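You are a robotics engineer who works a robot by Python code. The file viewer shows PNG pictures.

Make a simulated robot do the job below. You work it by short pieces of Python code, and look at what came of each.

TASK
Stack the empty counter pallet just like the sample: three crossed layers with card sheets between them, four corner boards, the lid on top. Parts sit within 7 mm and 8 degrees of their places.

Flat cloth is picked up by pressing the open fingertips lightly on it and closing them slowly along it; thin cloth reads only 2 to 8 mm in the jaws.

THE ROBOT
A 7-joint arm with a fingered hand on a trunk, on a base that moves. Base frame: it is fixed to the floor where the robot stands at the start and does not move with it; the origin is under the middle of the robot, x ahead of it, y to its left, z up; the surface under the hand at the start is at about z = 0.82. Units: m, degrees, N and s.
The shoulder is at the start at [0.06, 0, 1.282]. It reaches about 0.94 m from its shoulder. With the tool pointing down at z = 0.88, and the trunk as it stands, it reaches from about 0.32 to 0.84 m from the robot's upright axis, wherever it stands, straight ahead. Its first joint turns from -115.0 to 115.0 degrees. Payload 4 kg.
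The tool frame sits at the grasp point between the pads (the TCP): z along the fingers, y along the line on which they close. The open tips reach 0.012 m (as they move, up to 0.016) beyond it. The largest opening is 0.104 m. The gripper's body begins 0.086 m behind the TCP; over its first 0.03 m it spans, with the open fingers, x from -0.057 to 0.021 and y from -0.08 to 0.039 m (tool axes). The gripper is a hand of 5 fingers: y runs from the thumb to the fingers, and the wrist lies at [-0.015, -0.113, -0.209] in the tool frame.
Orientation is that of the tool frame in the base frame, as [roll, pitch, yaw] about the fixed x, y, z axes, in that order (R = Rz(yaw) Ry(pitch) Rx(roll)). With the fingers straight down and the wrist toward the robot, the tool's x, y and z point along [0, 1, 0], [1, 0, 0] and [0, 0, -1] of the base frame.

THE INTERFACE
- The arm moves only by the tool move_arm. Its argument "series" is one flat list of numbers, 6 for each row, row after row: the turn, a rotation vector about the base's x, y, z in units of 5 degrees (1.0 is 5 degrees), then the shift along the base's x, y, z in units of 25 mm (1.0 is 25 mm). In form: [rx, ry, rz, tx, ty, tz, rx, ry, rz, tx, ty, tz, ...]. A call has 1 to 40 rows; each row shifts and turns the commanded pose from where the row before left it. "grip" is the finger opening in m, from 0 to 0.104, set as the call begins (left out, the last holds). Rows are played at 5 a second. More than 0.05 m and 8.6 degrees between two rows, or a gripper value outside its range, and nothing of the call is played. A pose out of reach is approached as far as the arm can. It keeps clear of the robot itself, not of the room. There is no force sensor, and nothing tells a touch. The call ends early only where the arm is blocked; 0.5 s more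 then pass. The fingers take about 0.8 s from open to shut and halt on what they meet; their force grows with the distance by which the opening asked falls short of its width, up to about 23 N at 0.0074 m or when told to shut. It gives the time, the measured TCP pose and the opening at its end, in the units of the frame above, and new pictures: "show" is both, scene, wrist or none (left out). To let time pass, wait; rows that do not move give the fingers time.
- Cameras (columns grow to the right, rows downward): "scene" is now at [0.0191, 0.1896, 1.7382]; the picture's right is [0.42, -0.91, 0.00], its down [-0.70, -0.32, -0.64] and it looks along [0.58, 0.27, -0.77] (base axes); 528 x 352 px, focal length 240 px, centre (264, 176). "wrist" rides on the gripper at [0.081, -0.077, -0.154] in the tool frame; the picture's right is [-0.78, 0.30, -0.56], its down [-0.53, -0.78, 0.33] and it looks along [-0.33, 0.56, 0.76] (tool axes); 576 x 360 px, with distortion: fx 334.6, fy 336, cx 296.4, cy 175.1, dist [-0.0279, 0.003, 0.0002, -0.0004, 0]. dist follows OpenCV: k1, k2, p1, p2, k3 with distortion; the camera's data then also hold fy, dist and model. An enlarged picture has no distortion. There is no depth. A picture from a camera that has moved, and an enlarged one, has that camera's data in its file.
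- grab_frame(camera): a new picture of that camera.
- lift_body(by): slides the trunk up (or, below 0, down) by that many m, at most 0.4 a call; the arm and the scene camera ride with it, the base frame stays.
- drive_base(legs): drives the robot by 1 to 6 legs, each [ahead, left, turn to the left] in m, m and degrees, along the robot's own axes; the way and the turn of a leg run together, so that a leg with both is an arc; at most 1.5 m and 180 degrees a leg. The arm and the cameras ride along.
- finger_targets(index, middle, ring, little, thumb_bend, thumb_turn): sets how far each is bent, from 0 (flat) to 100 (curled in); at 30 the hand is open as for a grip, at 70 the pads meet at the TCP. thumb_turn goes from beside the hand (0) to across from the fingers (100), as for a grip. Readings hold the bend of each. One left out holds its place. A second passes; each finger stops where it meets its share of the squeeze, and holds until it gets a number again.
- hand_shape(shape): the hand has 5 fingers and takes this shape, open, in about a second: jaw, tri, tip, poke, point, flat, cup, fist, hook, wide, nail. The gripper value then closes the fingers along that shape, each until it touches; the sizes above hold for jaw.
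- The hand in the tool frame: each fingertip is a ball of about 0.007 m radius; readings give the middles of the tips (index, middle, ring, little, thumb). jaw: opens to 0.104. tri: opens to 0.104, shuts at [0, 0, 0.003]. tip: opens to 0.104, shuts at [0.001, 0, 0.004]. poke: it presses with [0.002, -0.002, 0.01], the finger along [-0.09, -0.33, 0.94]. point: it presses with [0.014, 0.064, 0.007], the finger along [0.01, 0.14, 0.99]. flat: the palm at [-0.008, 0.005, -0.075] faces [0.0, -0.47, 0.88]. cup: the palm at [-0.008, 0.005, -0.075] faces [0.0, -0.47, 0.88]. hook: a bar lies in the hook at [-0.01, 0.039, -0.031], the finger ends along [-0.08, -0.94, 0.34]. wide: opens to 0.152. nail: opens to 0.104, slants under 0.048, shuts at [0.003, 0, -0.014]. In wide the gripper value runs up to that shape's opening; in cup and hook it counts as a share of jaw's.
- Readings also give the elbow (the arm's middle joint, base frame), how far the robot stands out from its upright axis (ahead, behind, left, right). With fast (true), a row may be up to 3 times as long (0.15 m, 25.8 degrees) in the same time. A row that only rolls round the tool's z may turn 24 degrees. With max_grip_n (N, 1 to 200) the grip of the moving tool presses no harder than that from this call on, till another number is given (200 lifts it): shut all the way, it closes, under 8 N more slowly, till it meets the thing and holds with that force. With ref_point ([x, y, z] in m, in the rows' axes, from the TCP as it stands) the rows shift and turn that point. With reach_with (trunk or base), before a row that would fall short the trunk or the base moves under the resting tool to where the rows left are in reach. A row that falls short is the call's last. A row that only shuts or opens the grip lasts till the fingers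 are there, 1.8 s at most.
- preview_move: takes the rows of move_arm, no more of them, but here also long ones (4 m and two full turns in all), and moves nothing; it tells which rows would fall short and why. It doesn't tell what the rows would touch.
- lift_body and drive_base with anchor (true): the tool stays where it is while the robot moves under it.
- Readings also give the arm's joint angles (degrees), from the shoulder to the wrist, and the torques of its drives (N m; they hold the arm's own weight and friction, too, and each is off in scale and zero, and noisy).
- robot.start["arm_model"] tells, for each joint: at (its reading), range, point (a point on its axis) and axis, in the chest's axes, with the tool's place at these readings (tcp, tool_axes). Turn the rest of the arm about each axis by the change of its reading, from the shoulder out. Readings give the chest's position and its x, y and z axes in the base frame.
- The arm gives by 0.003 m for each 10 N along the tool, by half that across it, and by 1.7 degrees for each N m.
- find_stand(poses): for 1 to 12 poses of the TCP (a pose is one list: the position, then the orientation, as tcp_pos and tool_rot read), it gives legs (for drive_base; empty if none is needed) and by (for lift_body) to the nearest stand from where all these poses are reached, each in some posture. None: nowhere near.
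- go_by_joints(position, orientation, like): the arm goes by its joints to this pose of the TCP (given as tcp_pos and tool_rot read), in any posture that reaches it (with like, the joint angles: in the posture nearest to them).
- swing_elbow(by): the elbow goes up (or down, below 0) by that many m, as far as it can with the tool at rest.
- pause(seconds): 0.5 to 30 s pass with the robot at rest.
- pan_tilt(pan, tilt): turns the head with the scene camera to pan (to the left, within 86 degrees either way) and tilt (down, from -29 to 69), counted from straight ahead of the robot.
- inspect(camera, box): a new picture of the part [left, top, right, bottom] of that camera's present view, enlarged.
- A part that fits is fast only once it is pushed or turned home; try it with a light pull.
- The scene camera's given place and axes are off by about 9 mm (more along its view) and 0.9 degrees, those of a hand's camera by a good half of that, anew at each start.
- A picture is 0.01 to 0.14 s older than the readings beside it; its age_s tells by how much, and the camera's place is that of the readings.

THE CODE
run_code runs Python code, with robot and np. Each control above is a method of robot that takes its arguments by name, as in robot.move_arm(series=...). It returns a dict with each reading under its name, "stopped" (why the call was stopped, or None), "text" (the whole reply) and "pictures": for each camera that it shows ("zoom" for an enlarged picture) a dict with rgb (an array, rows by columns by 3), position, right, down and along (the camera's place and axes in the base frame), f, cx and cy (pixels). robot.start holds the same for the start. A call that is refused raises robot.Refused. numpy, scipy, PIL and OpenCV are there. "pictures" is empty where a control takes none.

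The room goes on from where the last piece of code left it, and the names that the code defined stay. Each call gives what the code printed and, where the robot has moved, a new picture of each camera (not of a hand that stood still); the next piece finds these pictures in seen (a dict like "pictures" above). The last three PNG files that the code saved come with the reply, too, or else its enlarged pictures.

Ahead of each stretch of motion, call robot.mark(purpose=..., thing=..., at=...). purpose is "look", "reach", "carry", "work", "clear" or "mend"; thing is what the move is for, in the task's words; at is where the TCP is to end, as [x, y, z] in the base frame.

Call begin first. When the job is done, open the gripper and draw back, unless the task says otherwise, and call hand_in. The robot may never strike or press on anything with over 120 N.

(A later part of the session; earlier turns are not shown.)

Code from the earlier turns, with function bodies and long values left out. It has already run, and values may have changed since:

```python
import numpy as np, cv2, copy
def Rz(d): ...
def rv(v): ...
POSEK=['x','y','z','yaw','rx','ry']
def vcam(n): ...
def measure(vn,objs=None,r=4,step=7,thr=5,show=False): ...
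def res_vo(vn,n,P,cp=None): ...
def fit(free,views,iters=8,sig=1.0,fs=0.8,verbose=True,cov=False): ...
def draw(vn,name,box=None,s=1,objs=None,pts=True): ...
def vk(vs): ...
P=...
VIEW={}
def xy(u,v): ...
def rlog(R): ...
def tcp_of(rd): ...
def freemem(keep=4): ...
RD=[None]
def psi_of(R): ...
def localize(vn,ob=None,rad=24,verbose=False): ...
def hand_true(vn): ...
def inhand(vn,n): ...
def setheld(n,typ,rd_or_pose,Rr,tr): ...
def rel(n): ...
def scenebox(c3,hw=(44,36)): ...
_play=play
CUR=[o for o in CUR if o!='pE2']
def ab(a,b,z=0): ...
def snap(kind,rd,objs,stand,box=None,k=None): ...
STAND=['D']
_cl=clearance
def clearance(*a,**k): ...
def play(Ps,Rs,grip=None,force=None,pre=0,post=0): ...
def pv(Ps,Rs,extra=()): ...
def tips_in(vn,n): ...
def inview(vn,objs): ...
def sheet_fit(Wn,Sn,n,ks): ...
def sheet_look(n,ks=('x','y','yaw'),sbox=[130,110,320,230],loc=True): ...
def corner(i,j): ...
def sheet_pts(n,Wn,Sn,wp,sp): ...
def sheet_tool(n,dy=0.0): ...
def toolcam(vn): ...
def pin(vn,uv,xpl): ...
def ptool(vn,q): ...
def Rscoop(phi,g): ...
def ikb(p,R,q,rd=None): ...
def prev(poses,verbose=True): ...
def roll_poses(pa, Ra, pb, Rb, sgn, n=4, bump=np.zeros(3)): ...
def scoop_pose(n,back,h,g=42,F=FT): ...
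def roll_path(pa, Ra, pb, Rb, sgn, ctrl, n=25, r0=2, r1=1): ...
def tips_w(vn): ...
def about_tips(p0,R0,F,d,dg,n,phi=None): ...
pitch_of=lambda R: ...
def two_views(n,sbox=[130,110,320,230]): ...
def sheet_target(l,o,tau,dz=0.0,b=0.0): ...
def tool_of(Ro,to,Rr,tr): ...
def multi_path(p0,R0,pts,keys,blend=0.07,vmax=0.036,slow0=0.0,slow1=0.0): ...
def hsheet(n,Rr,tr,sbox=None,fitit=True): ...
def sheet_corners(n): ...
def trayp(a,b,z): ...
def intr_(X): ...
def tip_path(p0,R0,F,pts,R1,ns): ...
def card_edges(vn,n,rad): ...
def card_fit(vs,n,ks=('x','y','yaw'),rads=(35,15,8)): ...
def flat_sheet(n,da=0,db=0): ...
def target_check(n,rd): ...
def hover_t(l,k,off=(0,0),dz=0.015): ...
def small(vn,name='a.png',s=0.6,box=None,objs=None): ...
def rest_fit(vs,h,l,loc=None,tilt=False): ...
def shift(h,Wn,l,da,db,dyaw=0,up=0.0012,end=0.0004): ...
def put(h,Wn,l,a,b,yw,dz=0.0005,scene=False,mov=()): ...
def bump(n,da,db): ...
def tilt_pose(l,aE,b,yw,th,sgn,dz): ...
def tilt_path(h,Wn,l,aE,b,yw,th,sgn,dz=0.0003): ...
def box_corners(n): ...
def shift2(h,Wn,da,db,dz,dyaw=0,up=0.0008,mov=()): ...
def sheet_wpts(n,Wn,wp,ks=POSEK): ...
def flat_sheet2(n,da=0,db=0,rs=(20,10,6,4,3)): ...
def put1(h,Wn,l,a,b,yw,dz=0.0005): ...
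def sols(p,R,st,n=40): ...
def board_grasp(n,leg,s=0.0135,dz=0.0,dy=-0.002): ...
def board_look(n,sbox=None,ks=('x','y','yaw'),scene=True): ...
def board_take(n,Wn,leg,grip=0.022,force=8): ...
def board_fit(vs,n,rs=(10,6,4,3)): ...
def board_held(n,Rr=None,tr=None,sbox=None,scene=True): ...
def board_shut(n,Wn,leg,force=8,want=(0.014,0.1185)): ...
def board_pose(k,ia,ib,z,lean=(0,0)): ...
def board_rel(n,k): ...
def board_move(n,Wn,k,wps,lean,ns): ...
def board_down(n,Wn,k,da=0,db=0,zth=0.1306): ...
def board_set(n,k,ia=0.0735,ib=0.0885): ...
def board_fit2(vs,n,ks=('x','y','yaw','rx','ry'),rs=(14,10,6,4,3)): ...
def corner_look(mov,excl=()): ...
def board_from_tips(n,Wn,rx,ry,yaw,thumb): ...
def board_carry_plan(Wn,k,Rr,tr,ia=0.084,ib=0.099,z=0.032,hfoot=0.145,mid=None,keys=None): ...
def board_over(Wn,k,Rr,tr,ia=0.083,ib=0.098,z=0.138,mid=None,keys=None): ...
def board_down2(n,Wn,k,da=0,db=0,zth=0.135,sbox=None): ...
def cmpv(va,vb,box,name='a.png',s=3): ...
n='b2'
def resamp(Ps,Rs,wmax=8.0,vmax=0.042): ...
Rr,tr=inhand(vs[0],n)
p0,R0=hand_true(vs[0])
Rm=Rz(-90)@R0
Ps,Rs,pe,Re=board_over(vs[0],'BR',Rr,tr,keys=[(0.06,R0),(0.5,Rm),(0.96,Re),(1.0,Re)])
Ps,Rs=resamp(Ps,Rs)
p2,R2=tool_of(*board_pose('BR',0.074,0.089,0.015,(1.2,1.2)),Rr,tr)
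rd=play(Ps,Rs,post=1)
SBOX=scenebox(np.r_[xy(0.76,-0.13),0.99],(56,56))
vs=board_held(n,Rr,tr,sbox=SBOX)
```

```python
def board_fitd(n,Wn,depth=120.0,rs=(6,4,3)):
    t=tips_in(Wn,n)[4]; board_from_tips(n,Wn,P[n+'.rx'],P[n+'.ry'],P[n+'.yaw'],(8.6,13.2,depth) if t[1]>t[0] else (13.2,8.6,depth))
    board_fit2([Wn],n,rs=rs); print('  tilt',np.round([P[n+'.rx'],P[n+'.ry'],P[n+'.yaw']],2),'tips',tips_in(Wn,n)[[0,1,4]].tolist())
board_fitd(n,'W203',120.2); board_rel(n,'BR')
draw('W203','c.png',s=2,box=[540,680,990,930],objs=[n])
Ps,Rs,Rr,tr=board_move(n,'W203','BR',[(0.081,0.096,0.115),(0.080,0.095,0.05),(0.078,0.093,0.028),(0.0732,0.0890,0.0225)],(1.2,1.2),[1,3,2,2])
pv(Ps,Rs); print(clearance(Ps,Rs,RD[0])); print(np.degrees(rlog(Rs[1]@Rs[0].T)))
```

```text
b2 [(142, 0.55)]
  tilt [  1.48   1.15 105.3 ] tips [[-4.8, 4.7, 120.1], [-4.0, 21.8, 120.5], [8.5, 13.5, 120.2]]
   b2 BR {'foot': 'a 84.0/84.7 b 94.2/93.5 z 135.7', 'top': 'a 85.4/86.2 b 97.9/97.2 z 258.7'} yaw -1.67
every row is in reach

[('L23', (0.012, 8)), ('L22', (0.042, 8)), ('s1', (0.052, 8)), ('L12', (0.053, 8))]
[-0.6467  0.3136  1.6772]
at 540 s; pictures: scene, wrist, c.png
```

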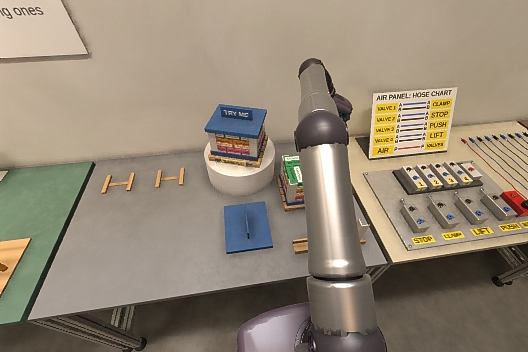

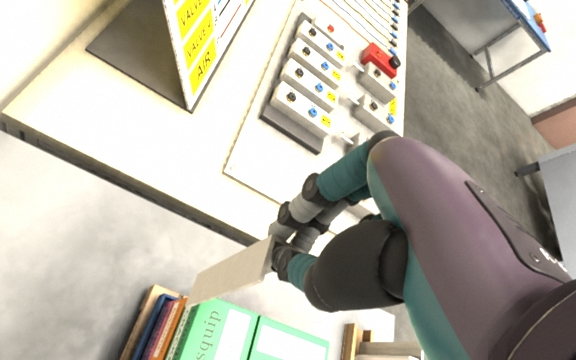

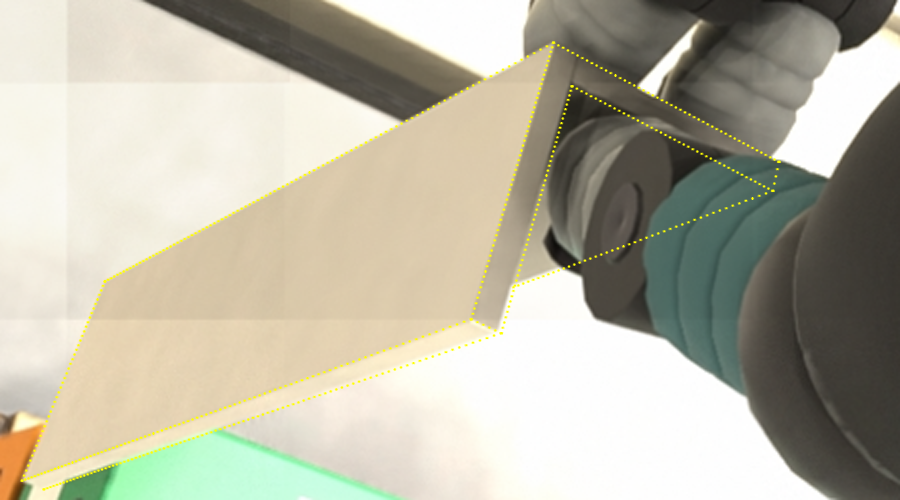

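```python
Ps,Rs,Rr,tr=board_move(n,'W203','BR',[(0.081,0.096,0.115),(0.080,0.095,0.05),(0.078,0.093,0.028),(0.0732,0.0884,0.0225)],(1.2,1.2),[1,3,2,2])
rd=play(Ps,Rs,post=1)
vs=board_held(n,Rr,tr,scene=False); board_fitd(n,vs[0],120.2); board_rel(n,'BR'); print(intr_(tips_w(vs[0])[[0,1,4]]))
draw(vs[0],'a.png',s=1.5,box=[400,600,1000,1080],objs=[n,'tray'])
```

```text
t 542.4 rows 9 err mm [-4.6 -1.  -2.3] deg [-0.29 -0.23 -0.31] open 0.0 q [2.8, 63.8, -16.2, 49.4, -28.5, 65.3, 94.6]
W205 coarse (array([ 7, 15]), np.float64(0.59)) corr [-0.01 -1.2   0.05  0.23 -0.4   0.12]
   b2 [(133, 0.37)] sd [0.29, 0.62, 2.09, 0.63, 0.23, 0.15]
  tilt [  0.87   0.18 107.66] z 0.0495 tips [[-3.6, 3.7, 123.1], [-2.5, 20.8, 123.8], [9.9, 12.3, 123.3]]
   b2 [(130, 0.49)]
  tilt [  0.61   0.38 106.79] tips [[-4.8, 4.7, 120.0], [-3.9, 21.8, 120.6], [8.6, 13.5, 120.2]]
   b2 BR {'foot': 'a 74.0/74.0 b 90.6/90.5 z 21.8', 'top': 'a 74.4/74.4 b 92.1/92.0 z 144.8'} yaw -0.17
[[  72.855  -100.0249  141.6888]
 [  55.6743  -99.1368  142.3264]
 [  64.0495  -86.6358  142.0434]]
at 542 s; pictures: scene, wrist, a.png
```

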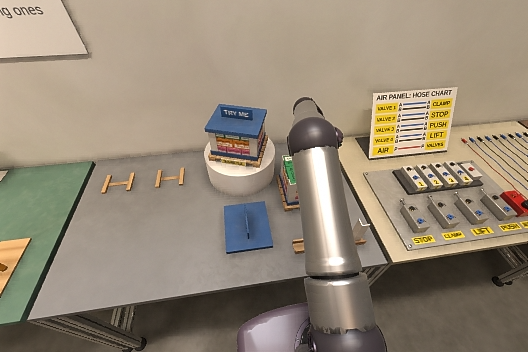

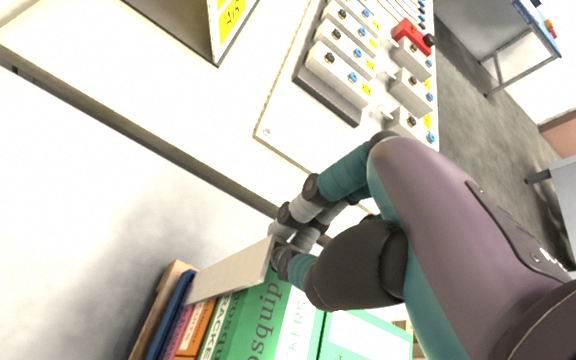

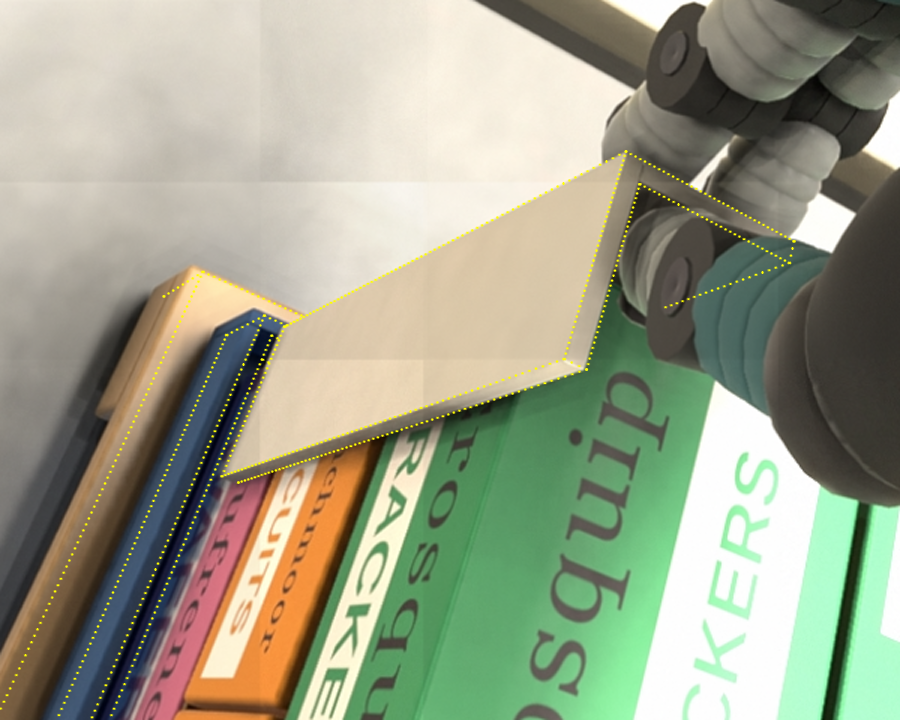

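```python
draw('W205','a.png',s=1.2,box=[330,600,1330,1080],objs=[o for o in VIEW['W205']['objs'] if o!=n])
print(VIEW['W205']['objs'])
for o in VIEW['W205']['obs']:
    r_=res_vo('W205',o,P); print(o,len(r_),np.round(np.median(np.abs(r_)),2) if len(r_) else None)
print(RD[0]['tcp_pos'],RD[0]['joint torques'])
```

```text
['tray', 'b3', 'L02', 'L04', 's2b', 'L11', 'L12', 'L14', 's1', 'L22', 'L23', 'b2']
tray 30 1.42
L04 54 1.4
L12 56 1.39
L22 18 0.29
L23 70 0.44
b2 130 0.49
[0.7945, 0.0683, 0.9942] [0.7, -32.21, -4.5, -5.98, -0.93, 0.26, -0.18]
at 542 s; pictures: a.png
```

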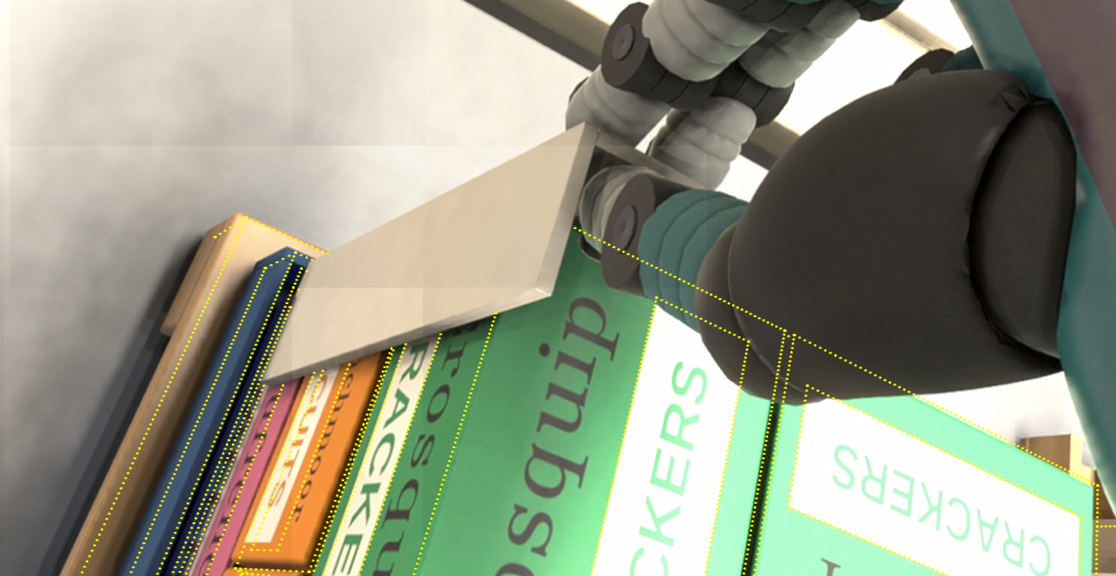

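```python
print('before',rel('L23'),rel('L22'),rel('L12'),rel('L04'))
for k in vk(['W205']): P[k]=0.0
localize('W205',['tray','L04','L12','L02','L11','b3'])
VIEW['W205']['obs']={k:v for k,v in VIEW['W205']['obs'].items() if k in ('tray','L04','L12','L02','L11','b3')}
for o in VIEW['W205']['obs']:
    r_=res_vo('W205',o,P); print(o,len(r_),np.round(np.median(np.abs(r_)),2) if len(r_) else None)
draw('W205','a.png',s=1.2,box=[330,600,1330,1080],objs=[o for o in VIEW['W205']['objs'] if o!=n])
```

```text
before [ 43.87 -43.95  83.4    0.12   0.     0.  ] [-30.67 -58.43  83.4   -0.18   0.     0.  ] [ 29.36 -58.32  41.8   -0.4    0.     0.  ] [ 42.81 -44.71   0.2    0.2    0.     0.  ]
W205 coarse (array([-4, 17]), np.float64(0.76)) corr [-2.47 -0.95  1.87  0.15  0.26  0.  ]
tray 51 0.79
L04 48 0.85
L12 57 2.83
at 542 s; pictures: a.png
```

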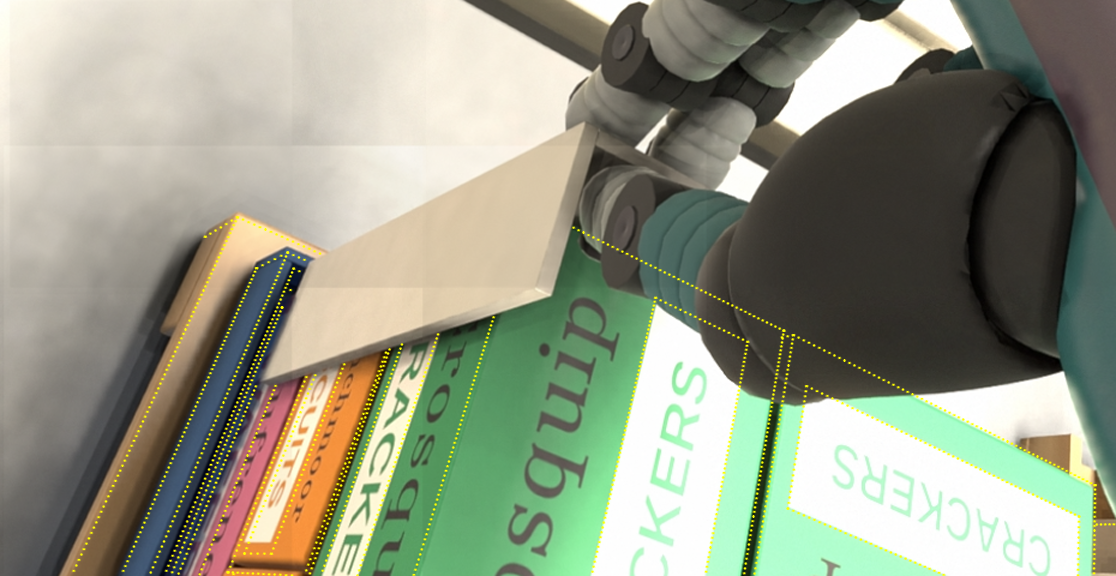

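```python
def reloc(vn,ob,rs=(6,5,4,3,3)):
    VIEW[vn]['obs']={}
    for r_ in rs:
        measure(vn,ob,r=r_); fit(vk([vn]),[vn],iters=3,fs=max(0.8,r_/4),verbose=False)
    print(vn,'corr',np.round([P[k]*(1000 if i<3 else 1) for i,k in enumerate(vk([vn]))],2),[(o,len(res_vo(vn,o,P)),round(float(np.median(np.abs(res_vo(vn,o,P)))),2)) for o in VIEW[vn]['obs'] if len(res_vo(vn,o,P))])
reloc('W205',['tray','L04','L12','L02','L11','b3','L22','L23'])
setheld(n,'board',hand_true('W205'),Rr,tr); board_fitd(n,'W205',120.2,rs=(10,6,4,3)); board_rel(n,'BR'); print(intr_(tips_w('W205')[[0,1,4]]))
draw('W205','a.png',s=2,box=[380,700,900,1080],objs=['tray','L04','L12','L23',n])
```

```text
W205 corr [-2.2  -0.89  2.11  0.07  0.1  -0.14] [('tray', 51, 0.9), ('L04', 48, 0.5), ('L12', 51, 2.35), ('L22', 18, 0.21), ('L23', 62, 0.81)]
   b2 [(122, 0.39)]
  tilt [  0.43   0.91 106.8 ] tips [[-4.7, 4.6, 120.2], [-3.8, 21.8, 120.7], [8.7, 13.5, 120.3]]
   b2 BR {'foot': 'a 71.8/71.8 b 91.1/91.1 z 19.6', 'top': 'a 73.4/73.4 b 92.6/92.5 z 142.7'} yaw -0.16
[[  71.8649 -100.4734  139.6922]
 [  54.693   -99.5571  140.5027]
 [  63.085   -87.0698  140.1272]]
at 542 s; pictures: a.png
```

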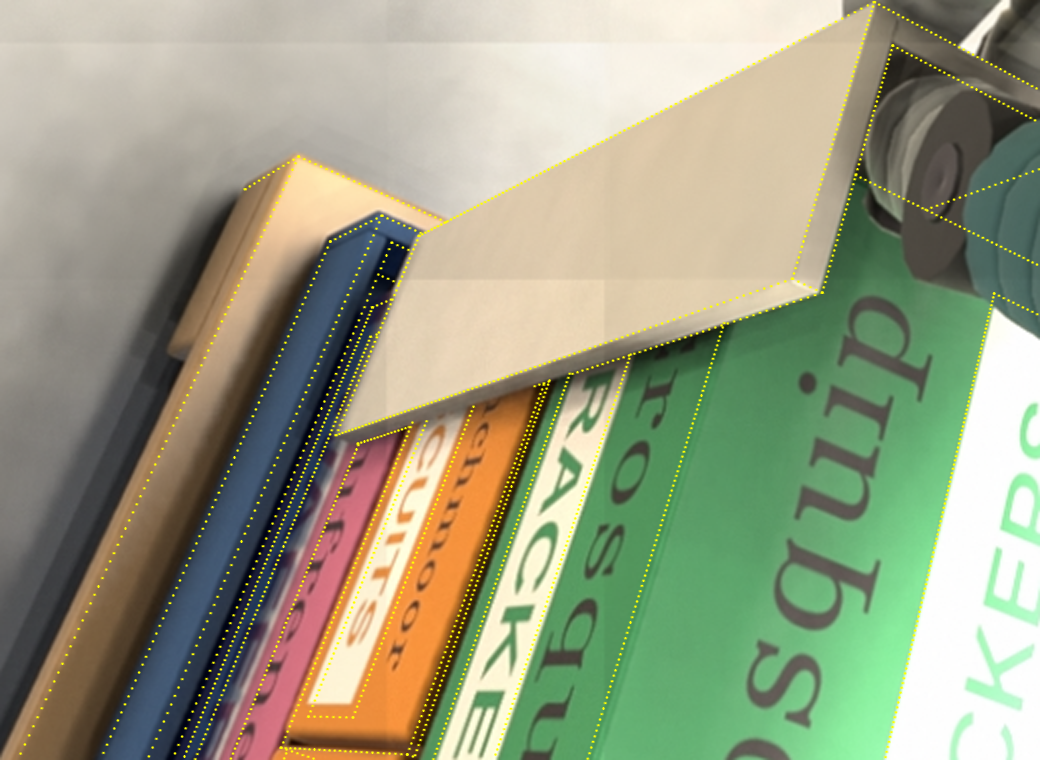

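```python
Ps,Rs,Rr,tr=board_move(n,'W205','BR',[(0.0730,0.0878,0.021)],(1.2,1.5),[2])
print((Ps[-1]-Ps[0])*1000,np.degrees(rlog(Rs[-1]@Rs[0].T)))
rd=play(Ps,Rs,post=1)
def held_here(n,Rr,tr,prev,ob,depth=120.2):
    rd=RD[0]; allo=list(dict.fromkeys(CUR+[n])); setheld(n,'board',rd,Rr,tr)
    Wn=snap('wrist',rd,allo,STAND[0]); VIEW[Wn]['objs']=inview(Wn,allo)
    for k0,k1 in zip(vk([prev]),vk([Wn])): P[k1]=P[k0]
    setheld(n,'board',hand_true(Wn),Rr,tr); reloc(Wn,ob,rs=(9,6,5,4,3,3))
    setheld(n,'board',hand_true(Wn),Rr,tr); board_fitd(n,Wn,depth,rs=(10,6,4,3)); freemem(); return Wn
OBR=['tray','L04','L12','L02','L11','b3','L22','L23']
Wn=held_here(n,Rr,tr,'W205',OBR); board_rel(n,'BR'); print(intr_(tips_w(Wn)[[0,1,4]]))
draw(Wn,'a.png',s=2,box=[380,700,900,1080],objs=['tray','L04','L12','L23',n])
```

```text
[1.6769 2.1159 1.5291] [0.6597 0.672  0.1605]
t 543.3 rows 3 err mm [-1.3  1.5  1.7] deg [ 0.22  0.16 -0.4 ] open 0.0 q [3.3, 64.4, -15.6, 47.3, -27.8, 67.0, 93.1]
W206 corr [-1.26  0.08  3.01  0.09 -0.12 -0.16] [('tray', 57, 0.5), ('L04', 59, 1.88), ('L12', 57, 0.37), ('L11', 1, 2.19), ('L22', 19, 0.3), ('L23', 70, 1.67)]
   b2 [(117, 0.35)]
  tilt [  0.08   1.73 106.59] tips [[-4.9, 4.7, 119.9], [-4.1, 21.9, 120.4], [8.5, 13.6, 120.2]]
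   b2 BR {'foot': 'a 70.8/71.0 b 90.1/89.9 z 20.1', 'top': 'a 74.3/74.5 b 91.3/91.2 z 143.1'} yaw -0.37
[[ 72.6463 -99.3632 139.914 ]
 [ 55.4818 -98.4737 140.8941]
 [ 63.8624 -85.9754 140.6498]]
at 543 s; pictures: scene, wrist, a.png
```

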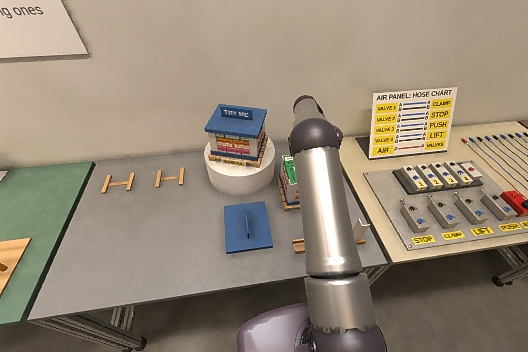

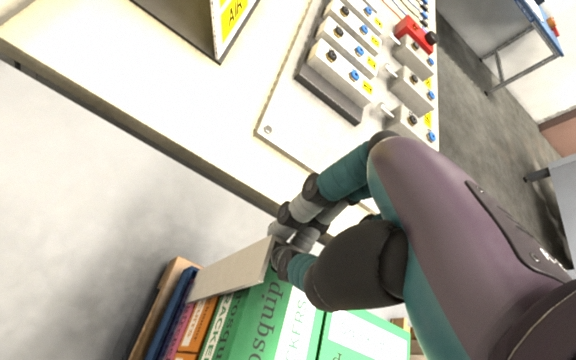

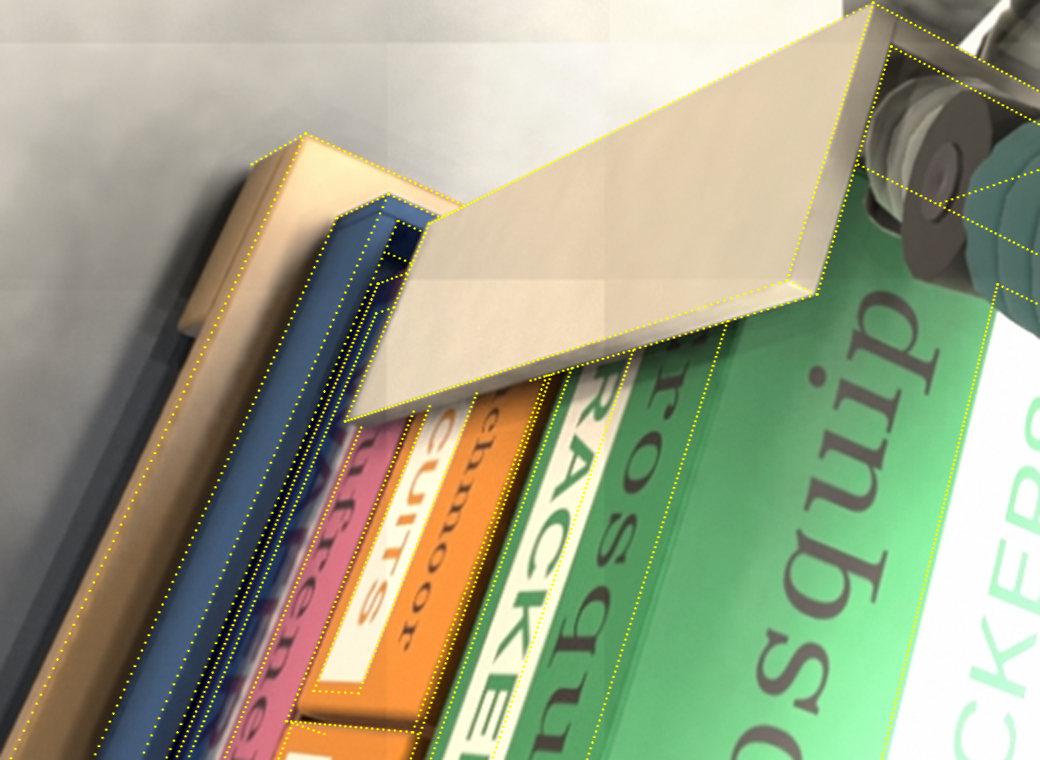

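```python
Wp=Wn; Rr,tr=inhand(Wn,n); p0,R0=hand_true(Wn)
Ps=np.array([p0,p0+ab(0.001,0.0016,-0.0005),p0+ab(0.001,0.0016,-0.003)])
rd=play(Ps,[R0]*3,post=1)
Wn=held_here(n,Rr,tr,Wp,OBR); board_rel(n,'BR'); print(intr_(tips_w(Wn)[[0,1,4]]), RD[0]['tcp_pos'])
draw(Wn,'a.png',s=3,box=[480,730,760,980],objs=[]); cmpv(Wp,Wn,[500,680,900,960],name='b.png',s=2.2)
```

```text
t 544.1 rows 3 err mm [-1.6  0.9  3.9] deg [ 0.12  0.06 -0.27] open 0.0 q [3.3, 64.7, -15.5, 47.1, -27.7, 67.1, 93.2]
W207 corr [ 0.19 -1.62  0.01  0.14 -0.06 -0.14] [('tray', 31, 1.65), ('L04', 48, 1.39), ('L12', 40, 0.45), ('L11', 9, 3.97), ('L22', 23, 0.3), ('L23', 82, 0.12)]
   b2 [(129, 0.92)]
  tilt [ -0.46   1.92 106.97] tips [[-4.8, 5.2, 119.8], [-4.0, 22.4, 120.2], [8.5, 14.0, 120.2]]
   b2 BR {'foot': 'a 73.7/73.7 b 88.8/88.8 z 21.1', 'top': 'a 77.9/77.9 b 89.1/89.1 z 144.1'} yaw 0.00
[[ 75.7909 -97.0838 140.8776]
 [ 58.6254 -96.2128 141.8548]
 [ 66.9923 -83.7054 141.6078]] [0.7966, 0.0712, 0.9949]
at 544 s; pictures: scene, wrist, a.png, b.png
```

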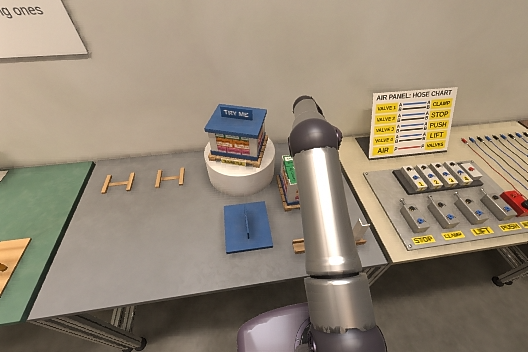

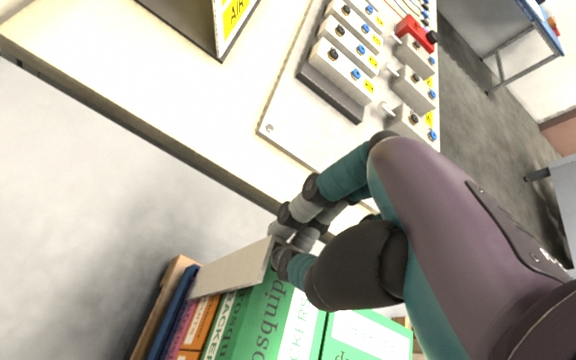

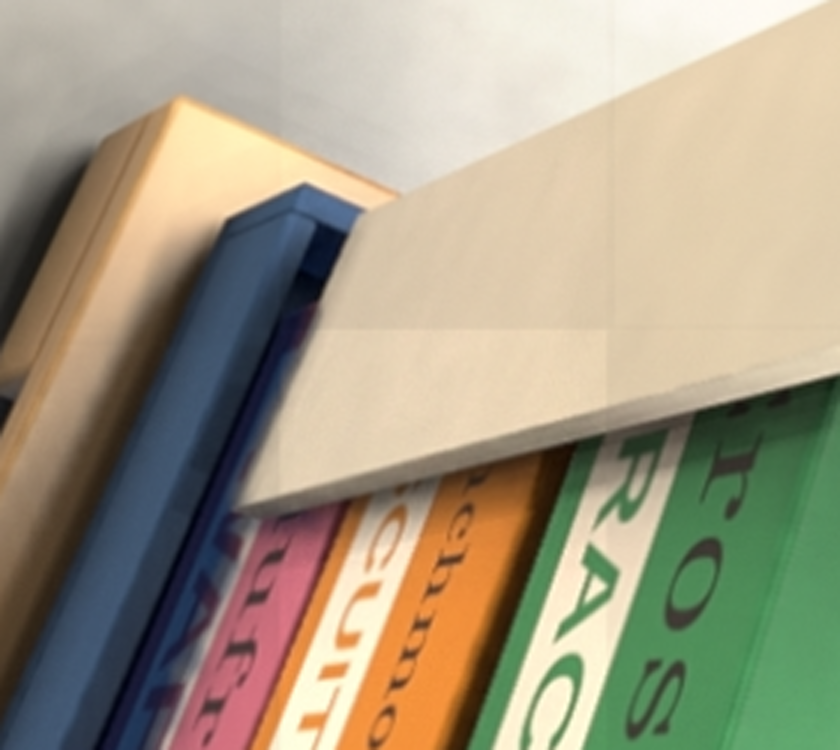

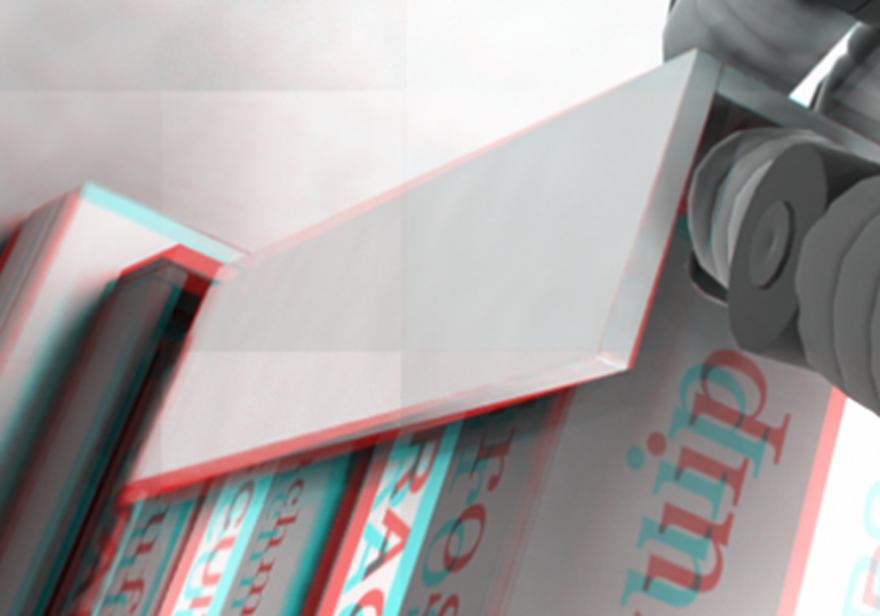

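```python
for v in ['W203','W205','W206','W207']:
    r_=VIEW[v]['rd']; print(v,r_['tcp_pos'],r_['tool_rot'],r_.get('joint torques'),r_.get('chest position'),r_.get('fingertips')[4])
print(RD[0]['joint torques'])
import dis
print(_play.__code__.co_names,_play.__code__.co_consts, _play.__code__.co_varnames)
```

```text
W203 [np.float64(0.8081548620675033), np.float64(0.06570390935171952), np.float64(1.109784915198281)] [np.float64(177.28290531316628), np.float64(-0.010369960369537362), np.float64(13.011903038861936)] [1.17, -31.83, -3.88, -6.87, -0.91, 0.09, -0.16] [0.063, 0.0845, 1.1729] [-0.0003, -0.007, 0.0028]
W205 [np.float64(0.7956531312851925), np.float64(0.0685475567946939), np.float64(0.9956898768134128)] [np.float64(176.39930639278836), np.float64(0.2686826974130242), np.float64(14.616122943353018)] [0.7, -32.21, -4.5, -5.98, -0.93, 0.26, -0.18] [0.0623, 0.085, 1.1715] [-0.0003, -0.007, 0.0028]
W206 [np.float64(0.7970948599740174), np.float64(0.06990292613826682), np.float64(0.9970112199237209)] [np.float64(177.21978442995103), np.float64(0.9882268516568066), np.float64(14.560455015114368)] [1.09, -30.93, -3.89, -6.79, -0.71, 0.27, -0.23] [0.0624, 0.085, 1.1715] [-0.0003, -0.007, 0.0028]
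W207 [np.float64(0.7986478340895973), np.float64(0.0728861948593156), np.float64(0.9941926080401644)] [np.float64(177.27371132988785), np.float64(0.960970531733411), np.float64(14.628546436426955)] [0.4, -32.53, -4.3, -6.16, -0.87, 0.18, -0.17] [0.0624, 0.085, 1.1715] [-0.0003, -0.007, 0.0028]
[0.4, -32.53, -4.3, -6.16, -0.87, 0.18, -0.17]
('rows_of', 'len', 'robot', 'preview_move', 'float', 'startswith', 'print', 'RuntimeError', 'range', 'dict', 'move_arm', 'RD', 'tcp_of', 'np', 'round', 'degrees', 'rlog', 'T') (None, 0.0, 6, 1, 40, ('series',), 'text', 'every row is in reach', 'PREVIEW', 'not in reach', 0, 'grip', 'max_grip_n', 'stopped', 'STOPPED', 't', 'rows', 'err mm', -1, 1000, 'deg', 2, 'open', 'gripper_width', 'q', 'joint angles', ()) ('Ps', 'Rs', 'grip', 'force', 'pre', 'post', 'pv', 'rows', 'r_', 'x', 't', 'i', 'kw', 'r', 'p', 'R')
at 544 s; pictures: none, as the robot has not moved
```

```python
Wp=Wn; Rr,tr=inhand(Wn,n); p0,R0=tcp_of(RD[0])
Ps=np.array([p0+ab(-0.0004*s,-0.0003*s,-0.0062*s) for s in (0,0.4,0.75,1)])
rd=play(Ps,[R0]*4,post=1); print(rd['joint torques'])
Wn=held_here(n,Rr,tr,Wp,OBR); board_rel(n,'BR'); print(intr_(tips_w(Wn)[[0,1,4]]), VIEW[Wn]['rd']['tcp_pos'])
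draw(Wn,'a.png',s=3,box=[480,730,760,980],objs=[]); cmpv(Wp,Wn,[500,680,900,960],name='b.png',s=2.2)
```

```text
t 544.9 rows 4 err mm [0.7 1.2 1.2] deg [ 0.03 -0.1  -0.  ] open 0.0 q [3.2, 65.1, -15.6, 47.0, -27.7, 66.7, 93.5]
[0.83, -30.08, -3.88, -6.38, -0.73, 0.2, -0.15]
W208 corr [ 0.01 -1.43  0.74  0.15  0.1  -0.06] [('tray', 48, 1.0), ('L04', 53, 0.92), ('L12', 60, 1.36), ('L11', 3, 0.61), ('L23', 42, 0.66)]
   b2 [(107, 1.21)]
  tilt [ -0.91   2.06 108.05] tips [[-6.2, 6.7, 119.2], [-4.9, 23.8, 118.4], [9.4, 13.2, 120.2]]
   b2 BR {'foot': 'a 72.7/72.2 b 90.5/91.0 z 18.0', 'top': 'a 77.5/77.0 b 89.9/90.4 z 141.0'} yaw 1.09
[[ 73.9562 -99.3532 137.3412]
 [ 56.8741 -98.4009 137.1339]
 [ 67.2832 -83.9046 138.5037]] [np.float64(0.7987322703109728), np.float64(0.07123220573857639), np.float64(0.9906359120973323)]
at 545 s; pictures: scene, wrist, a.png, b.png
```

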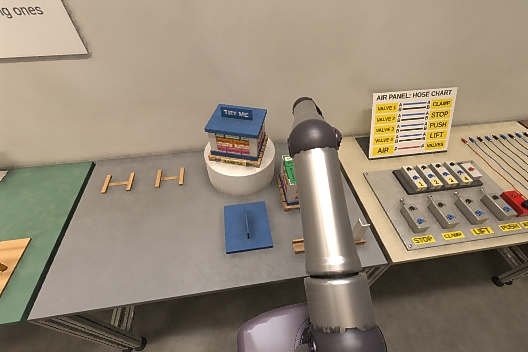

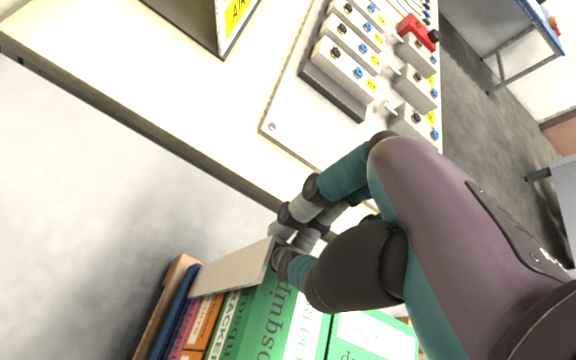

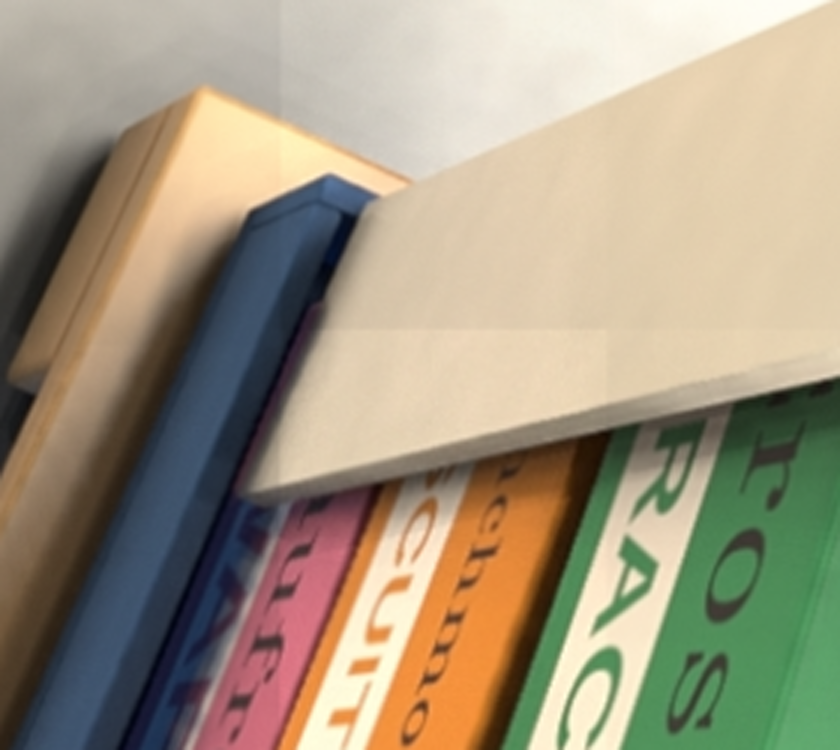

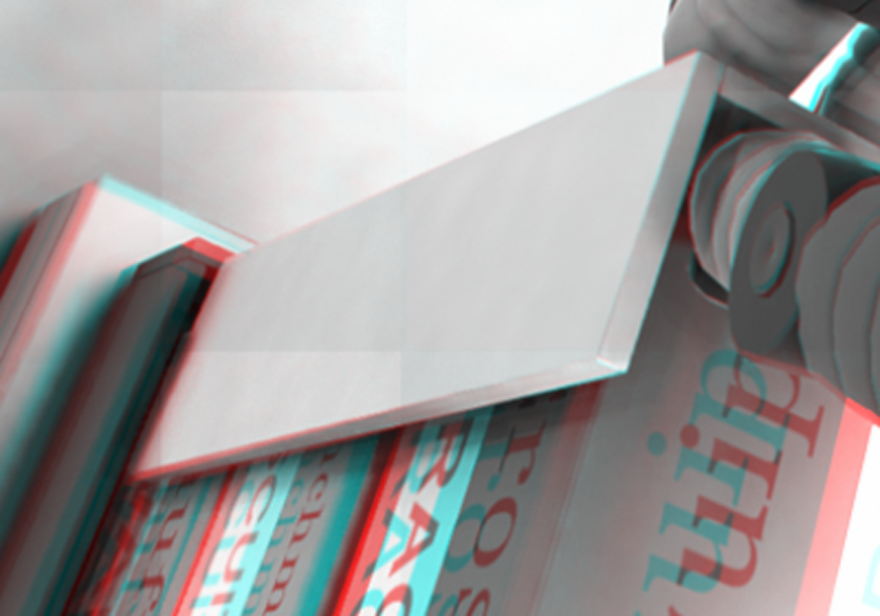

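```python
draw('W203','a.png',s=4,box=[440,840,660,1060],objs=[])
draw('W203','b.png',s=4,box=[440,840,660,1060],objs=['s1','s2b','L04','L12'])
print([ (v,VIEW[v]['kind']) for v in VIEW if 'cam' in VIEW[v] and getattr(VIEW[v]['cam'],'rgb',None) is not None][-40:])
print(rel('s1'),rel('s2b'),{k:v for k,v in P.items() if k.startswith('s') and '.' not in k})
```

```text
[('S169', 'scene'), ('W170', 'wrist'), ('S171', 'scene'), ('W172', 'wrist'), ('S173', 'scene'), ('W174', 'wrist'), ('S175', 'scene'), ('W176', 'wrist'), ('S177', 'scene'), ('W178', 'wrist'), ('S179', 'scene'), ('W180', 'wrist'), ('S181', 'scene'), ('W182', 'wrist'), ('S183', 'scene'), ('W184', 'wrist'), ('S185', 'scene'), ('W186', 'wrist'), ('S187', 'scene'), ('W188', 'wrist'), ('W189', 'wrist'), ('S190', 'scene'), ('W191', 'wrist'), ('S192', 'scene'), ('W193', 'wrist'), ('S194', 'scene'), ('W195', 'wrist'), ('S196', 'scene'), ('W197', 'wrist'), ('W198', 'wrist'), ('S199', 'scene'), ('W200', 'wrist'), ('W201', 'wrist'), ('S202', 'scene'), ('W203', 'wrist'), ('S204', 'scene'), ('W205', 'wrist'), ('W206', 'wrist'), ('W207', 'wrist'), ('W208', 'wrist')]
[ 0.5  -0.9  81.8  -1.01  0.    0.  ] [-0.52  0.66 40.2  -0.27  0.    0.  ] {'sa': np.float64(0.14429870512232698), 'sb': np.float64(0.17398734069647778), 'st': 0.0016}
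at 545 s; pictures: a.png, b.png
```

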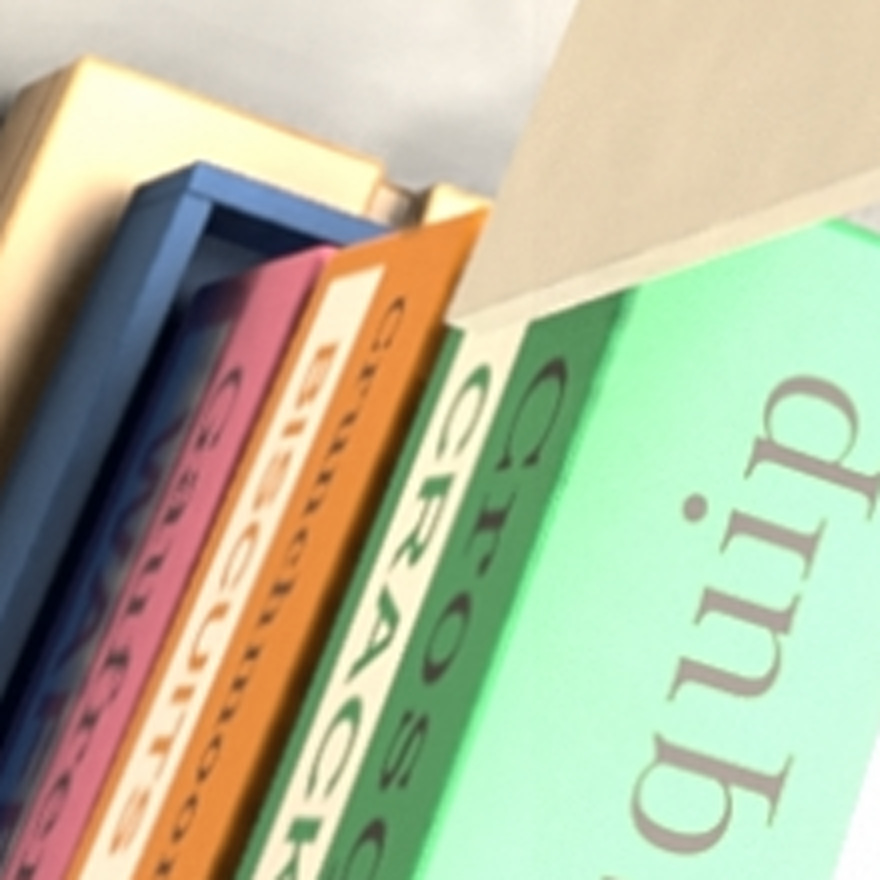

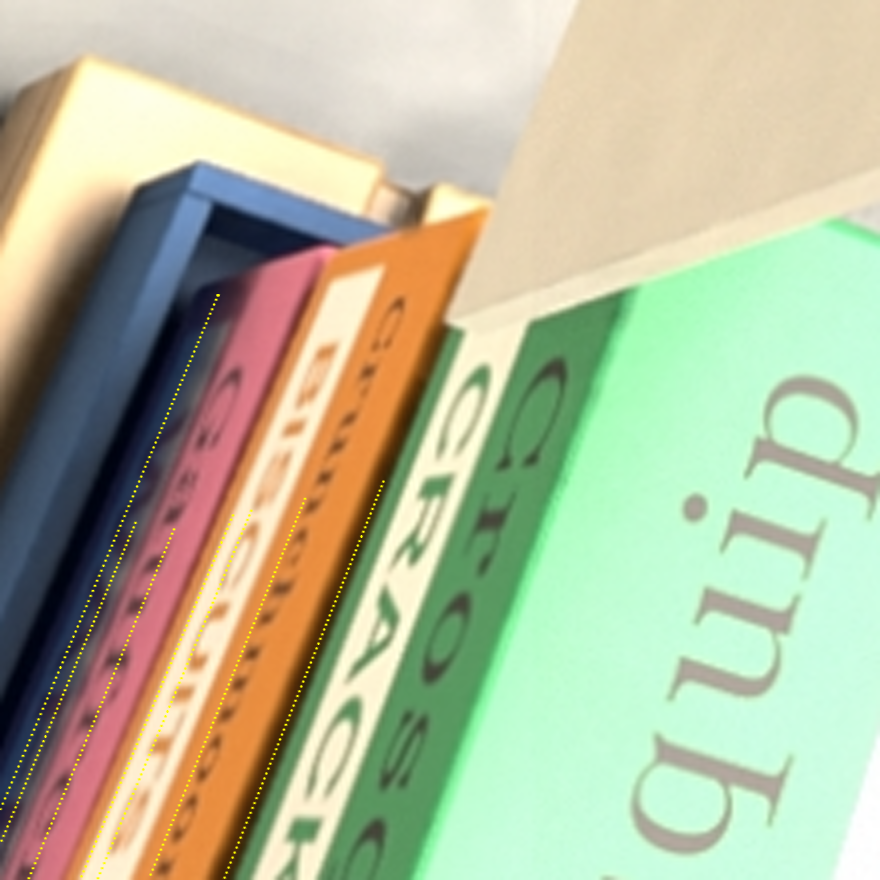

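```python
c=vcam('W203')
def ray_tray(vn,px,axis,val):
    c=vcam(vn); 
    # solve by two-point linearisation through projection
    from scipy.optimize import least_squares
    def X(x): 
        q=list(x); q.insert(axis,val); return q
    f=lambda x: c.proj(trayp(*(np.array(X(x))/1000)))[0]-np.array(px)
    x0=[v for i,v in enumerate([72,-88,30]) if i!=axis]
    return np.round(X(least_squares(f,x0).x),1)
m=lambda x,y:(440+x/4,840+y/4)
print('rim in',ray_tray('W203',m(211,199),2,17.5),'rim out',ray_tray('W203',m(200,162),2,17.5))
print('pink',ray_tray('W203',m(222,283),0,71.7),ray_tray('W203',m(322,247),0,71.7))
print('orange',ray_tray('W203',m(342,251),0,72.7),ray_tray('W203',m(486,210),0,72.7))
print('green top',ray_tray('W203',m(835,220),2,123.4))
```

```text
rim in [ 79.9 -92.7  17.5] rim out [ 82.1 -95.3  17.5]
pink [ 71.7 -89.3  -1.1] [ 71.7 -89.8  30.2]
orange [ 72.7 -88.1  41.7] [ 72.7 -87.7  80.5]
green top [ 59.7 -87.1 123.4]
at 545 s; pictures: none, as the robot has not moved
```

```python
Wp=Wn; Rr,tr=inhand('W205',n) if False else inhand(Wn,n); p0,R0=tcp_of(RD[0])
robot.mark(purpose='mend',thing='third corner board',at=[float(x) for x in p0+ab(-0.0005,-0.0035,-0.003)])
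R1=rv(ab(3.3,0,0))@R0
Ps=np.array([p0,p0+[0,0,0.005],p0+ab(-0.0005,-0.0035,0.005)])
rd=play(Ps,[R0,R0,R1],post=1); print(rd['joint torques'])
Wn=held_here(n,Rr,tr,Wp,OBR); board_rel(n,'BR'); print(intr_(tips_w(Wn)[[0,1,4]]), VIEW[Wn]['rd']['tcp_pos'])
draw(Wn,'a.png',s=3,box=[480,730,760,980],objs=[]); draw(Wn,'b.png',s=2,box=[380,700,900,1080],objs=['tray','L04','L12','L23',n])
```

```text
t 545.9 rows 3 err mm [ 1.4  0.6 -2. ] deg [-0.16 -0.19 -0.05] open 0.0 q [5.3, 64.4, -13.9, 46.4, -25.8, 67.0, 91.0]
[1.1, -32.32, -3.16, -6.47, -0.65, 0.15, -0.14]
W209 corr [-0.13 -1.1   0.63  0.08  0.13 -0.19] [('tray', 61, 0.86), ('L04', 65, 0.9), ('L12', 62, 1.46), ('L11', 12, 0.29), ('L22', 15, 0.16), ('L23', 41, 0.36)]
   b2 [(94, 1.0)]
  tilt [  2.09   2.88 109.36] tips [[-6.3, 7.3, 118.1], [-5.4, 24.3, 118.3], [8.6, 13.4, 120.2]]
   b2 BR {'foot': 'a 73.0/71.9 b 83.9/84.9 z 22.5', 'top': 'a 77.6/76.5 b 90.0/91.0 z 145.3'} yaw 2.40
[[ 73.7097 -99.3452 140.0564]
 [ 56.6149 -99.1978 140.8652]
 [ 67.0142 -84.8055 143.1201]] [np.float64(0.7991859219745988), np.float64(0.06975804046748048), np.float64(0.99487304998701)]
at 546 s; pictures: scene, wrist, a.png, b.png
```

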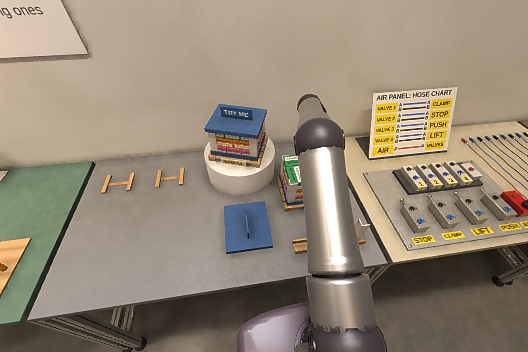

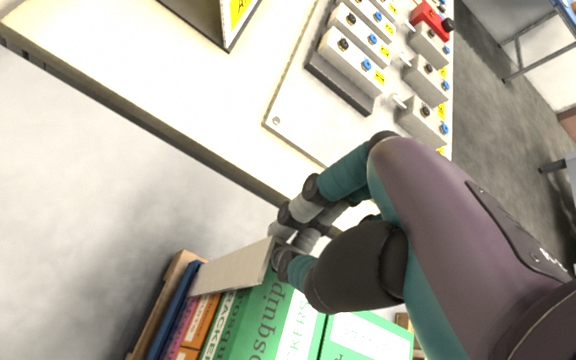

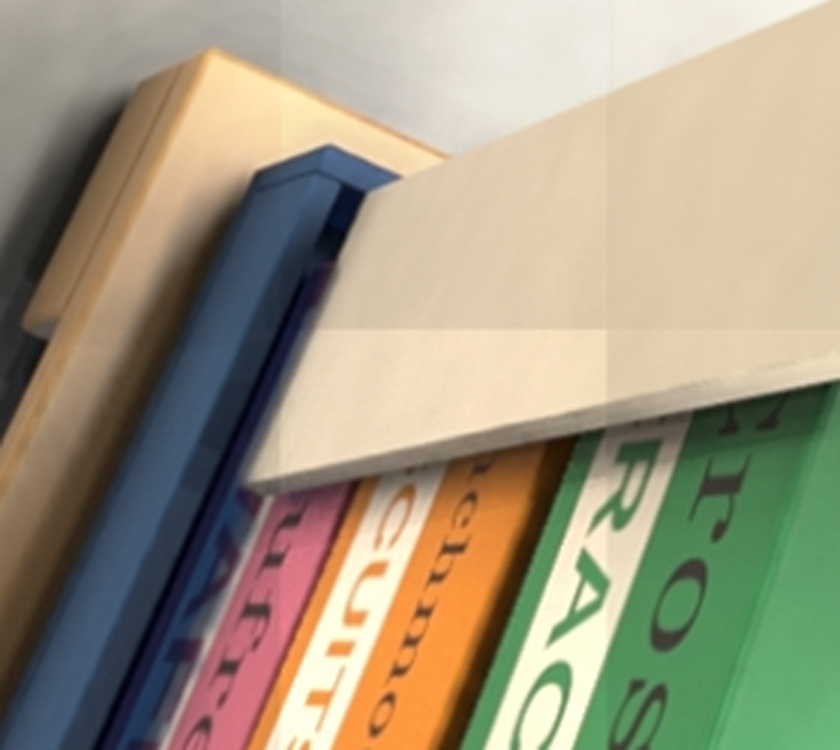

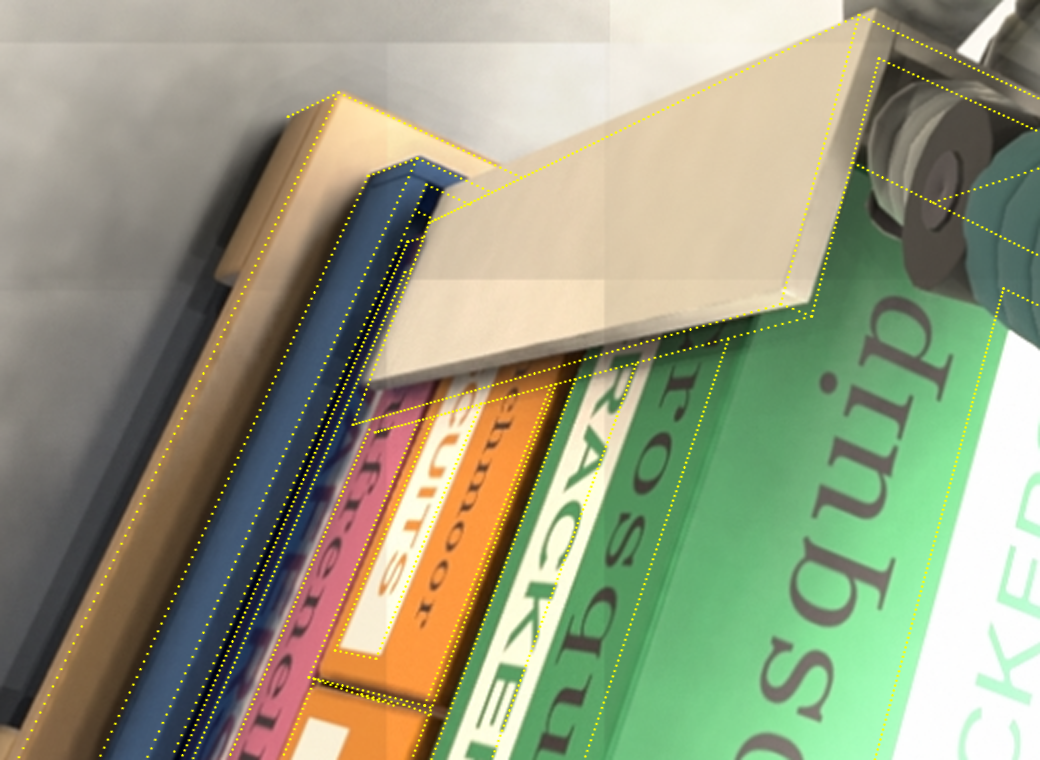

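```python
Wp=Wn; p0,R0=tcp_of(RD[0])
robot.mark(purpose='carry',thing='third corner board',at=[float(x) for x in p0+ab(0,-0.0008,-0.0075)])
Ps=np.array([p0+ab(0,-0.0008*min(1,2*s),-0.0075*s) for s in (0,0.35,0.7,1)])
rd=play(Ps,[R0]*4,post=1); print(rd['joint torques'])
Wn=held_here(n,Rr,tr,Wp,OBR); print(intr_(tips_w(Wn)[[0,1,4]]), VIEW[Wn]['rd']['tcp_pos'])
draw(Wn,'a.png',s=3,box=[480,730,760,980],objs=[]); cmpv(Wp,Wn,[500,680,900,960],name='b.png',s=2.2)
```

```text
t 546.8 rows 4 err mm [0.7 0.7 1.4] deg [ 0.12 -0.07 -0.  ] open 0.0 q [5.3, 65.1, -14.0, 46.4, -25.7, 66.3, 91.3]
[0.75, -30.6, -3.84, -6.55, -0.66, 0.21, -0.22]
W210 corr [ 0.07 -0.98 -0.1   0.09 -0.02 -0.2 ] [('tray', 58, 0.65), ('L04', 55, 1.27), ('L12', 64, 1.23), ('L11', 10, 0.4), ('L22', 13, 0.22), ('L23', 40, 0.6)]
   b2 [(99, 0.99)]
  tilt [  2.84   2.68 108.84] tips [[-5.5, 7.0, 118.2], [-4.8, 24.1, 118.5], [9.4, 13.3, 120.2]]
[[  74.0201 -100.1172  132.2853]
 [  56.9226  -99.9645  133.0351]
 [  67.3187  -85.5761  135.3296]] [np.float64(0.7994036160591371), np.float64(0.06845413403258051), np.float64(0.9867281717051745)]
at 547 s; pictures: scene, wrist, a.png, b.png
```

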